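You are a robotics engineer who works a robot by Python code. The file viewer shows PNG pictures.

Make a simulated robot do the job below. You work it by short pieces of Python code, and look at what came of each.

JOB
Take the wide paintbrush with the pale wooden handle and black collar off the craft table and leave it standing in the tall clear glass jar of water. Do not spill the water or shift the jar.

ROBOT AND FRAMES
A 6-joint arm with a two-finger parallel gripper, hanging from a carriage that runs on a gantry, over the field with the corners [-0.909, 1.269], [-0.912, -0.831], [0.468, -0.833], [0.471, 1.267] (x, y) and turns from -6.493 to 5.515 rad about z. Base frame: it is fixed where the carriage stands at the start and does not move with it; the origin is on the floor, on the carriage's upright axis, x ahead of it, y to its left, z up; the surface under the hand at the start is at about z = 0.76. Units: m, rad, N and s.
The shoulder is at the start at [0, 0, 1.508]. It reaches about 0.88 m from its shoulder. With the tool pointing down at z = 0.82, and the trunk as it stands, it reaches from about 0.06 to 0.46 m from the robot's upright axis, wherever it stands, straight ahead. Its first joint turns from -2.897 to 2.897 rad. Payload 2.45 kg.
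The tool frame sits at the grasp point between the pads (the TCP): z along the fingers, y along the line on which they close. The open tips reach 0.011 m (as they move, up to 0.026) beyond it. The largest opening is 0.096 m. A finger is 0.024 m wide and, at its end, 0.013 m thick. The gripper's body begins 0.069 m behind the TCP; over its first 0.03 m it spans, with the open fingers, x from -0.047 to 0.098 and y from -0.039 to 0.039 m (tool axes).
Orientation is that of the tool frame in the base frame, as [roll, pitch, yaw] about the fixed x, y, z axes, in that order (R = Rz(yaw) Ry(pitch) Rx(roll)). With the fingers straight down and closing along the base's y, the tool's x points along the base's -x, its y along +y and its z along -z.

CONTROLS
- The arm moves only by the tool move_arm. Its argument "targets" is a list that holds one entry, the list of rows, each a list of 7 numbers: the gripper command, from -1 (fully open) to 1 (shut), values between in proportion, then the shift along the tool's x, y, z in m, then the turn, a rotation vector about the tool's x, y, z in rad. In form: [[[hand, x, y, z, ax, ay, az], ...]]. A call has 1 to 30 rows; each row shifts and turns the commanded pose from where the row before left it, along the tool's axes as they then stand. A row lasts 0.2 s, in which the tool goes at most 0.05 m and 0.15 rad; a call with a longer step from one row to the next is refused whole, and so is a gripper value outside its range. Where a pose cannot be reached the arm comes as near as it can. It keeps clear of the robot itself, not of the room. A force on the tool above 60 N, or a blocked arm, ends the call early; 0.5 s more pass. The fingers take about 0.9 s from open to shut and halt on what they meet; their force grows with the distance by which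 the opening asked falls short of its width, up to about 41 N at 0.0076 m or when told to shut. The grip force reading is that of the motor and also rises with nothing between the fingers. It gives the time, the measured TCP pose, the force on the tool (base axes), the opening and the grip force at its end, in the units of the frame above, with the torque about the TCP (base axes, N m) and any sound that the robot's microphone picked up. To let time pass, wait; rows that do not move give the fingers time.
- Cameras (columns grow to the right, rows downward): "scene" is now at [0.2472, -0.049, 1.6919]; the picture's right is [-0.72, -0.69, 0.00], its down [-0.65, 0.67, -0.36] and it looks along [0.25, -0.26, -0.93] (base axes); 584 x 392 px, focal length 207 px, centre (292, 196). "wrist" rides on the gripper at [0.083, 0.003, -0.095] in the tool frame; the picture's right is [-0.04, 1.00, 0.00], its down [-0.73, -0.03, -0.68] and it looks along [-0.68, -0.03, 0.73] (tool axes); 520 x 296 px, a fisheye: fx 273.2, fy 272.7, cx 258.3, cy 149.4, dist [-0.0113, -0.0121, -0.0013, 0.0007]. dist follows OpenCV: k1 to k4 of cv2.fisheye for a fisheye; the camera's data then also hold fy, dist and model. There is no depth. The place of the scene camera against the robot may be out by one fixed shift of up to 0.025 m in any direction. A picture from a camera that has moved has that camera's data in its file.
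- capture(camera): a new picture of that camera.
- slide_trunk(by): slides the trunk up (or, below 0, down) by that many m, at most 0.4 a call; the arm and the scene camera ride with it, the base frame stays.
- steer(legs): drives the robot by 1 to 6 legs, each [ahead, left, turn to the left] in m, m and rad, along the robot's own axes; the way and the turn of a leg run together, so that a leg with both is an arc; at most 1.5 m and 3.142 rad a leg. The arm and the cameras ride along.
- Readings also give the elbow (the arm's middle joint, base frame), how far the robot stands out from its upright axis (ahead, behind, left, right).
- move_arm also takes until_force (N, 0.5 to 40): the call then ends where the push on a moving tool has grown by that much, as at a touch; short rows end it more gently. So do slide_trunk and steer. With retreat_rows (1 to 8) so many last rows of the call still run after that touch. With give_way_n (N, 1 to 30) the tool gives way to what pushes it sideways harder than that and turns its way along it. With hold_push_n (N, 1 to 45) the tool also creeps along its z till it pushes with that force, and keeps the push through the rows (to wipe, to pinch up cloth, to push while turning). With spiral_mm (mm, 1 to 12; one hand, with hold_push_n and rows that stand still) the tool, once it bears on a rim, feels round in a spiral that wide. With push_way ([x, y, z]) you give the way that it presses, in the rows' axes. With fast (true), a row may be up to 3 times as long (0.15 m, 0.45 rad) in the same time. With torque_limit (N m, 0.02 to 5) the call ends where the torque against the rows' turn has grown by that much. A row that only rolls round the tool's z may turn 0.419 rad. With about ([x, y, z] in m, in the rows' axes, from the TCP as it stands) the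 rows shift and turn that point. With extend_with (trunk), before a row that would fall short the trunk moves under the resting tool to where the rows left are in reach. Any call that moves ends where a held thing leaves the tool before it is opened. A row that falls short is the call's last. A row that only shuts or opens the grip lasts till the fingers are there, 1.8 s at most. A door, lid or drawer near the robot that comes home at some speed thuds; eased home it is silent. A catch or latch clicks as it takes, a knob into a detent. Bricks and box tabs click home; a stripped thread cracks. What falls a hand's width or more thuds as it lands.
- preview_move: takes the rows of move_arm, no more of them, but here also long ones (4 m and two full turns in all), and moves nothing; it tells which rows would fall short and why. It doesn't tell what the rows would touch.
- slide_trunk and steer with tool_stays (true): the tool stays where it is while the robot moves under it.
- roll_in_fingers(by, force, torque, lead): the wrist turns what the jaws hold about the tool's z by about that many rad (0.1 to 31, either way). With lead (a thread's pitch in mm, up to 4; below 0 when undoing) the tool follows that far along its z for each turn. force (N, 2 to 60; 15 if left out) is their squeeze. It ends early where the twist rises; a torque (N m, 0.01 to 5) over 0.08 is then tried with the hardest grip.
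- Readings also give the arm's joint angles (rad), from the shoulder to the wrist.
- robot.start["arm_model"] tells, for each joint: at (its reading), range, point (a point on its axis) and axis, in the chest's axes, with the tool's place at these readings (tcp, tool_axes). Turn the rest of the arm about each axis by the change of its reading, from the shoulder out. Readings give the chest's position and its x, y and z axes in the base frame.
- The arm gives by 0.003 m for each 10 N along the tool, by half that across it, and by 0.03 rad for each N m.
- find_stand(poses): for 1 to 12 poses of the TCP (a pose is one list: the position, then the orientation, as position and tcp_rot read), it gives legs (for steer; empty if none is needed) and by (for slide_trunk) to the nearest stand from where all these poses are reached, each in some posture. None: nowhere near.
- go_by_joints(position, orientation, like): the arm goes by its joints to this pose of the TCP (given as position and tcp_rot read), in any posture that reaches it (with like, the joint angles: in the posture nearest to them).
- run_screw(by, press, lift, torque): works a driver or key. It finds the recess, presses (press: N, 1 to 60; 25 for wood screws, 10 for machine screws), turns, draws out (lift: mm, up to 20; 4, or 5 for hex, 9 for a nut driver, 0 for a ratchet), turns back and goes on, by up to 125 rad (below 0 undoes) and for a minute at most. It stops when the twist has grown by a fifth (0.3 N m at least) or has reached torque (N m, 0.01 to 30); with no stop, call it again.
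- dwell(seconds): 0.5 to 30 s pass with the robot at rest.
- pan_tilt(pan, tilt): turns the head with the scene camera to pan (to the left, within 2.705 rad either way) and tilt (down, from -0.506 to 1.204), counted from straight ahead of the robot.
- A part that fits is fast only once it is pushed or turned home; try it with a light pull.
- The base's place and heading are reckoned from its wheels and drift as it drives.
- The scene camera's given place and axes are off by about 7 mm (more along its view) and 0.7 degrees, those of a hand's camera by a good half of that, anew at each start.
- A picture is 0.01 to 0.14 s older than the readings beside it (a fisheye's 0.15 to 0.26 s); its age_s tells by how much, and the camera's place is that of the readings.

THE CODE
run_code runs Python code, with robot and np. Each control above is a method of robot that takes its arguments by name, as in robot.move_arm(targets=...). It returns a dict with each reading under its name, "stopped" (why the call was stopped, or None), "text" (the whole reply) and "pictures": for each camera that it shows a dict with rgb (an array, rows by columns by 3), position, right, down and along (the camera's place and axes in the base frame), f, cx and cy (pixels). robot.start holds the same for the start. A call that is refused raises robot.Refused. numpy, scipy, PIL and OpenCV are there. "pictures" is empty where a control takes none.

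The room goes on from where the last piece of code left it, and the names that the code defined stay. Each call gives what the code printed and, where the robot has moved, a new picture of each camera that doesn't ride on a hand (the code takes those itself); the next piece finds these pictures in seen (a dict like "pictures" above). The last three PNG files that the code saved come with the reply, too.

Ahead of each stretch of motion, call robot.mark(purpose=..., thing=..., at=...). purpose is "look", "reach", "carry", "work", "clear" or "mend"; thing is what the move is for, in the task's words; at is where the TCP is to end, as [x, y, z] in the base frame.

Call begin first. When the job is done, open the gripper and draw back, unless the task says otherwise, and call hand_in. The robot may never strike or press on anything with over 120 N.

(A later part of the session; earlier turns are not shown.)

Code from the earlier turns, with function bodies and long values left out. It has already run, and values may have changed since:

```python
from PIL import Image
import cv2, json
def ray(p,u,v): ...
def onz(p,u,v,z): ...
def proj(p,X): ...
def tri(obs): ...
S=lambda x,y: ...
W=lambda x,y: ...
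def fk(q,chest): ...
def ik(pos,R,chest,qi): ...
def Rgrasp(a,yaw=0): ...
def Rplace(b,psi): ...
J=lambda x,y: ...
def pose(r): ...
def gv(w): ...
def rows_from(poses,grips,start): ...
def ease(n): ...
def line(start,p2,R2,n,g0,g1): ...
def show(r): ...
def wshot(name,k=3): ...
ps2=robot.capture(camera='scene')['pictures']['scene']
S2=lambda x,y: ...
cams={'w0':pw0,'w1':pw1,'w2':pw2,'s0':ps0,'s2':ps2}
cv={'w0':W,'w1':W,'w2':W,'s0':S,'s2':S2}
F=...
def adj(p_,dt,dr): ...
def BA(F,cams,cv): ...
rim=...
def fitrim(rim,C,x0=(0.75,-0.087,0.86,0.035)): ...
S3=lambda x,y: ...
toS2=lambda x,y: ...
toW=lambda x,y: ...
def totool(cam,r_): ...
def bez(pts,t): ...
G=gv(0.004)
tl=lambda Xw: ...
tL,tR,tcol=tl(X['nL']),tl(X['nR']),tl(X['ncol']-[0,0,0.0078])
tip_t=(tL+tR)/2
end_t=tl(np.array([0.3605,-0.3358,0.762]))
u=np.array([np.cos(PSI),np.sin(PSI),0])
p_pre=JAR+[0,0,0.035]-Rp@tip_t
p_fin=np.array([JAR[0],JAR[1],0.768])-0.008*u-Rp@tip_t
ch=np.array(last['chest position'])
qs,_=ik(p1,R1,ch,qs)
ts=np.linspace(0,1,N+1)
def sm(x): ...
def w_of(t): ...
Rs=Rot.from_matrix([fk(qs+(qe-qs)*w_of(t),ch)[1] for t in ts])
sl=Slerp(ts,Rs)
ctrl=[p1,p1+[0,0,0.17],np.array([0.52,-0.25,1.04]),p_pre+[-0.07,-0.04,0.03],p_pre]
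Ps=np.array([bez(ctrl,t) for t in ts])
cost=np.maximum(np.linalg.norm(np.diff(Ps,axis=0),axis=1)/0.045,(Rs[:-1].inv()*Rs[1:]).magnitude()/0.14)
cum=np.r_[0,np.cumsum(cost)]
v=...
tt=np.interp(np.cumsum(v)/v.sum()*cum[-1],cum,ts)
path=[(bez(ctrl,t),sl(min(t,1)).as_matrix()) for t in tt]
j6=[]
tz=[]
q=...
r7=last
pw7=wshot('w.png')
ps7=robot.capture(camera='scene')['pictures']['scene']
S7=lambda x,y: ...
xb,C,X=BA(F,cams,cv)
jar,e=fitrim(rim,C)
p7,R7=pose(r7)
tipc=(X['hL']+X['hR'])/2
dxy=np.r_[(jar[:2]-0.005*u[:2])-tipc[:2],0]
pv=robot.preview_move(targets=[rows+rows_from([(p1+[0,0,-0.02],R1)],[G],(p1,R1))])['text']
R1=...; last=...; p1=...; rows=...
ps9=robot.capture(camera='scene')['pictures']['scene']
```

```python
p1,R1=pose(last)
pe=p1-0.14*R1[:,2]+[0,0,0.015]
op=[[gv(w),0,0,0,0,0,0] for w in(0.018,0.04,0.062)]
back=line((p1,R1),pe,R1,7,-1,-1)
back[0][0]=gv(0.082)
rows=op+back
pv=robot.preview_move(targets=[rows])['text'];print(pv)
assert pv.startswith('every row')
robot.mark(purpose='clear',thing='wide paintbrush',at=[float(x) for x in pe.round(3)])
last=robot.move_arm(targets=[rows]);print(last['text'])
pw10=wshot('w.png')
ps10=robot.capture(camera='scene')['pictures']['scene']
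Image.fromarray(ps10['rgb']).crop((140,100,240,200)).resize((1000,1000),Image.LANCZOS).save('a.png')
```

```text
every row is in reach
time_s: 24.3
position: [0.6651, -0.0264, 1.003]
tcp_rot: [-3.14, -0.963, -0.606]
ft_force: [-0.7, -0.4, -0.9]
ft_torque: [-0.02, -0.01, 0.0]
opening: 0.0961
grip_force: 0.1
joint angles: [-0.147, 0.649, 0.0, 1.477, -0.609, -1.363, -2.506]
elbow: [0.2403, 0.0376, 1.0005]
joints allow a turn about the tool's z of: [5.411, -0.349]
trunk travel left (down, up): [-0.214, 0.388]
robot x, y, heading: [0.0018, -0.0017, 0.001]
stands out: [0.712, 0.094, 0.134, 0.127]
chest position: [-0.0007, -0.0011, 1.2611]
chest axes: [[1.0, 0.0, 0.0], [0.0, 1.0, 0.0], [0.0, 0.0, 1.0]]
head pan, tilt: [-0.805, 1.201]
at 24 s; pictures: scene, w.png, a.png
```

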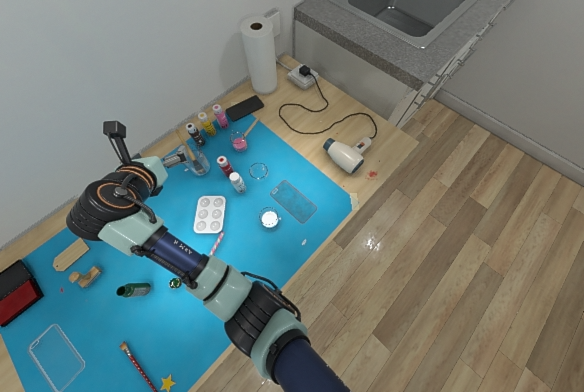

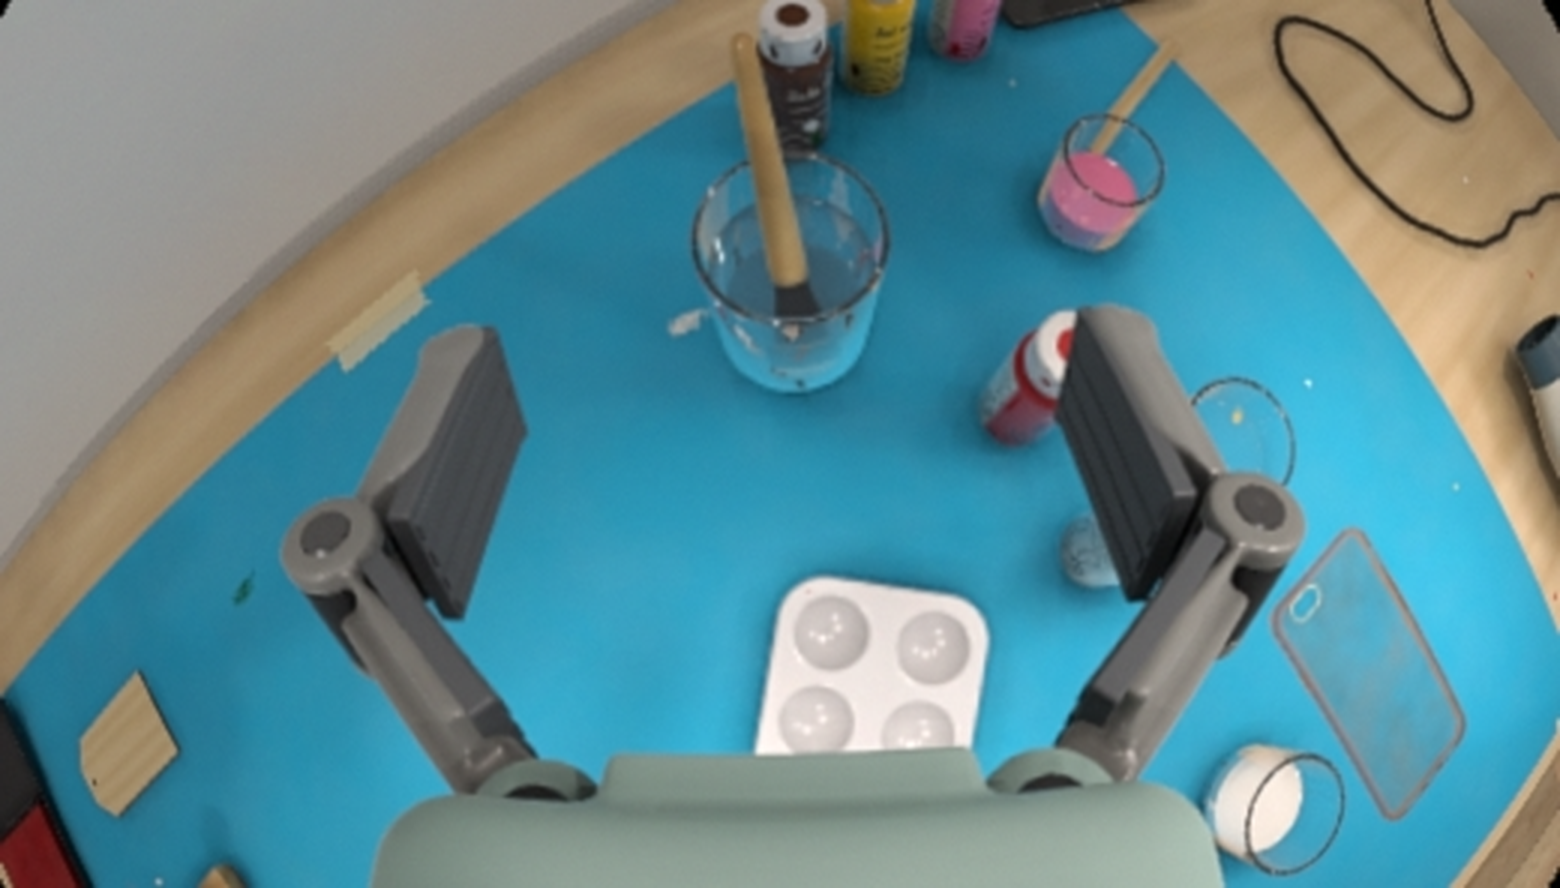

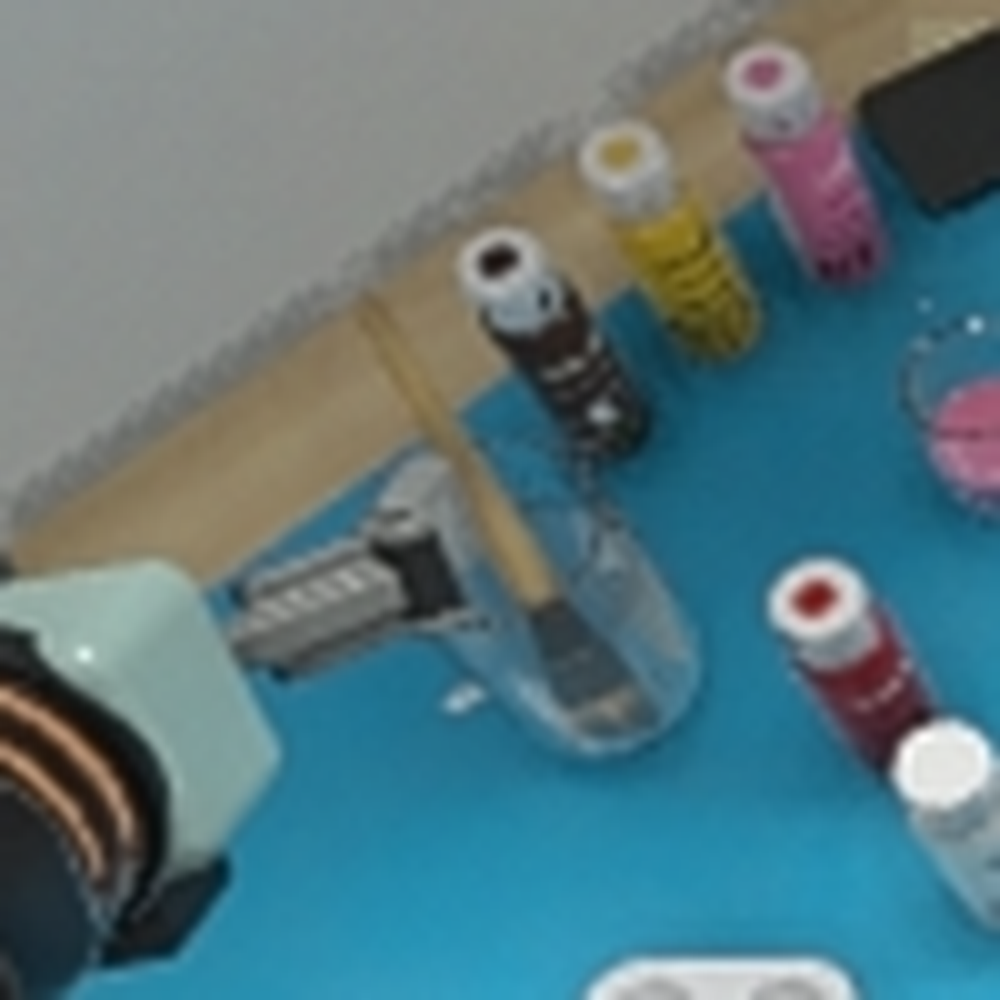

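```python
c10=adj(pw10,xb[0:3],xb[3:6])
img=np.array(Image.fromarray(pw10['rgb']).resize((2080,1184),Image.LANCZOS))
for (z,r,col) in((jar[2],jar[3],(255,0,0)),(0.8163,0.032,(255,255,0))):
    for t in np.linspace(0,2*np.pi,40):
        uv=(proj(c10,[jar[0]+r*np.cos(t),jar[1]+r*np.sin(t),z])+.5)*4
        cv2.circle(img,(int(uv[0]),int(uv[1])),1,col,-1)
Image.fromarray(img).crop((800,20,1350,570)).resize((1100,1100),Image.BICUBIC).save('a.png')
d=np.abs(ps10['rgb'].astype(int)-ps2['rgb'].astype(int)).sum(2)
Image.fromarray(np.clip(d*2,0,255).astype('uint8')).resize((1168,784)).save('b.png')
print(fitrim({'w':[W(*uv) for uv in[(694,240),(712,190),(810,155),(865,185),(887,240),(860,298),(790,319),(725,300)]],'s':[(140+x/10-.5,100+y/10-.5) for x,y in[(600,540),(595,500),(470,624)]]},{'w':c10,'s':C['s7']}),jar)
```

```text
(array([ 0.74868402, -0.08757976,  0.85516734,  0.03512875]), np.float64(0.41570469951839156)) [ 0.75125135 -0.08708839  0.85309074  0.03518962]
at 24 s; pictures: a.png, b.png
```

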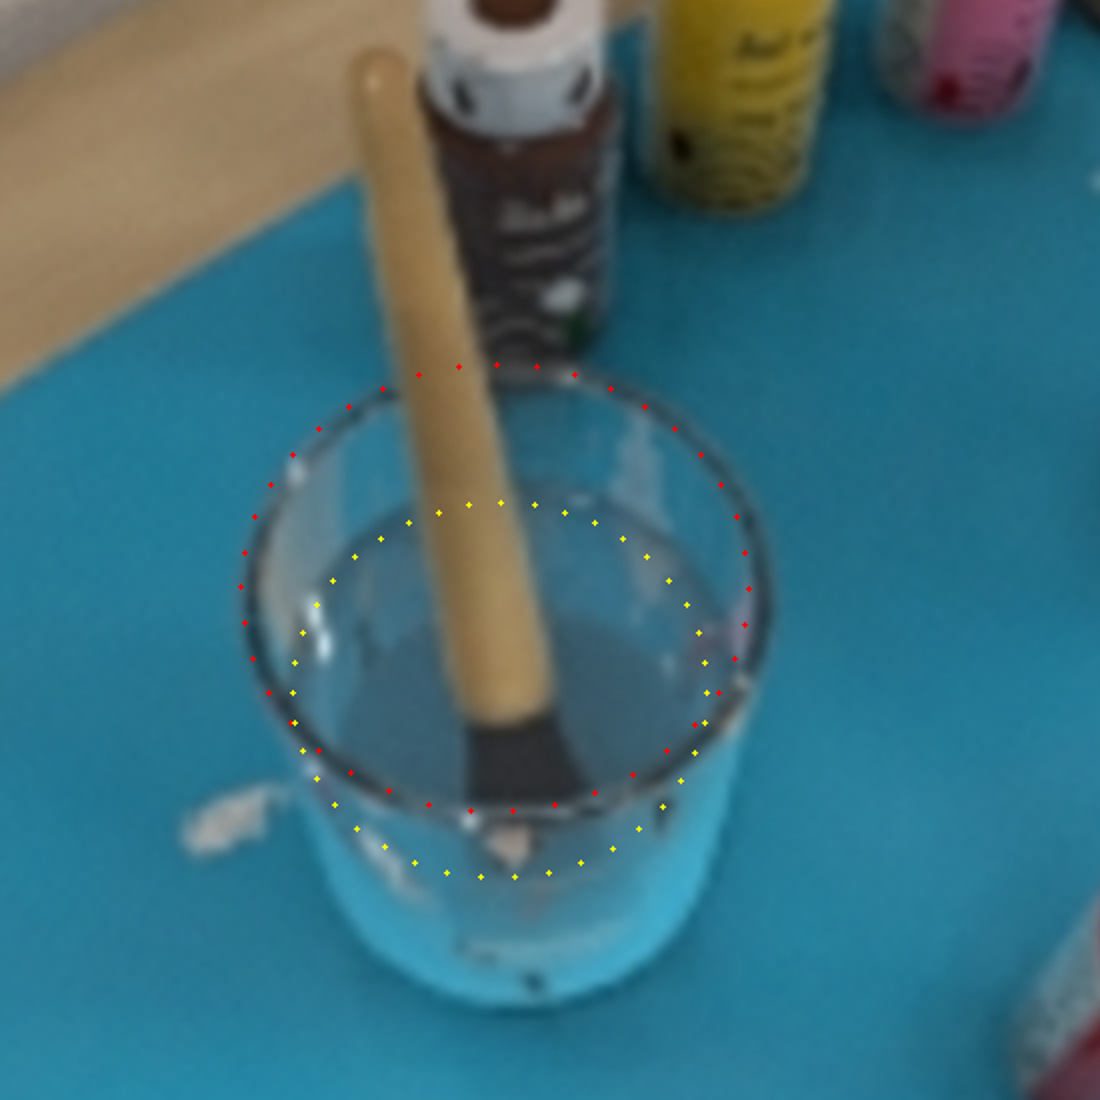

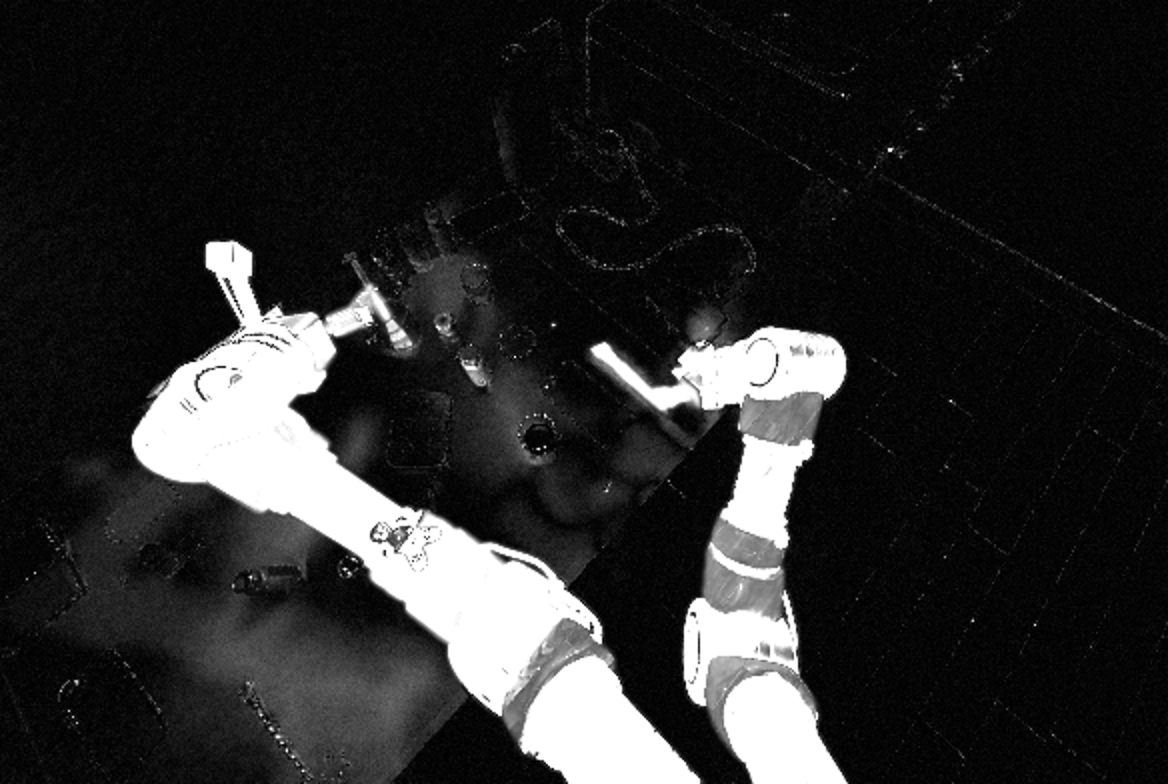

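Request:
hand_in()

```text
Handed in.
```

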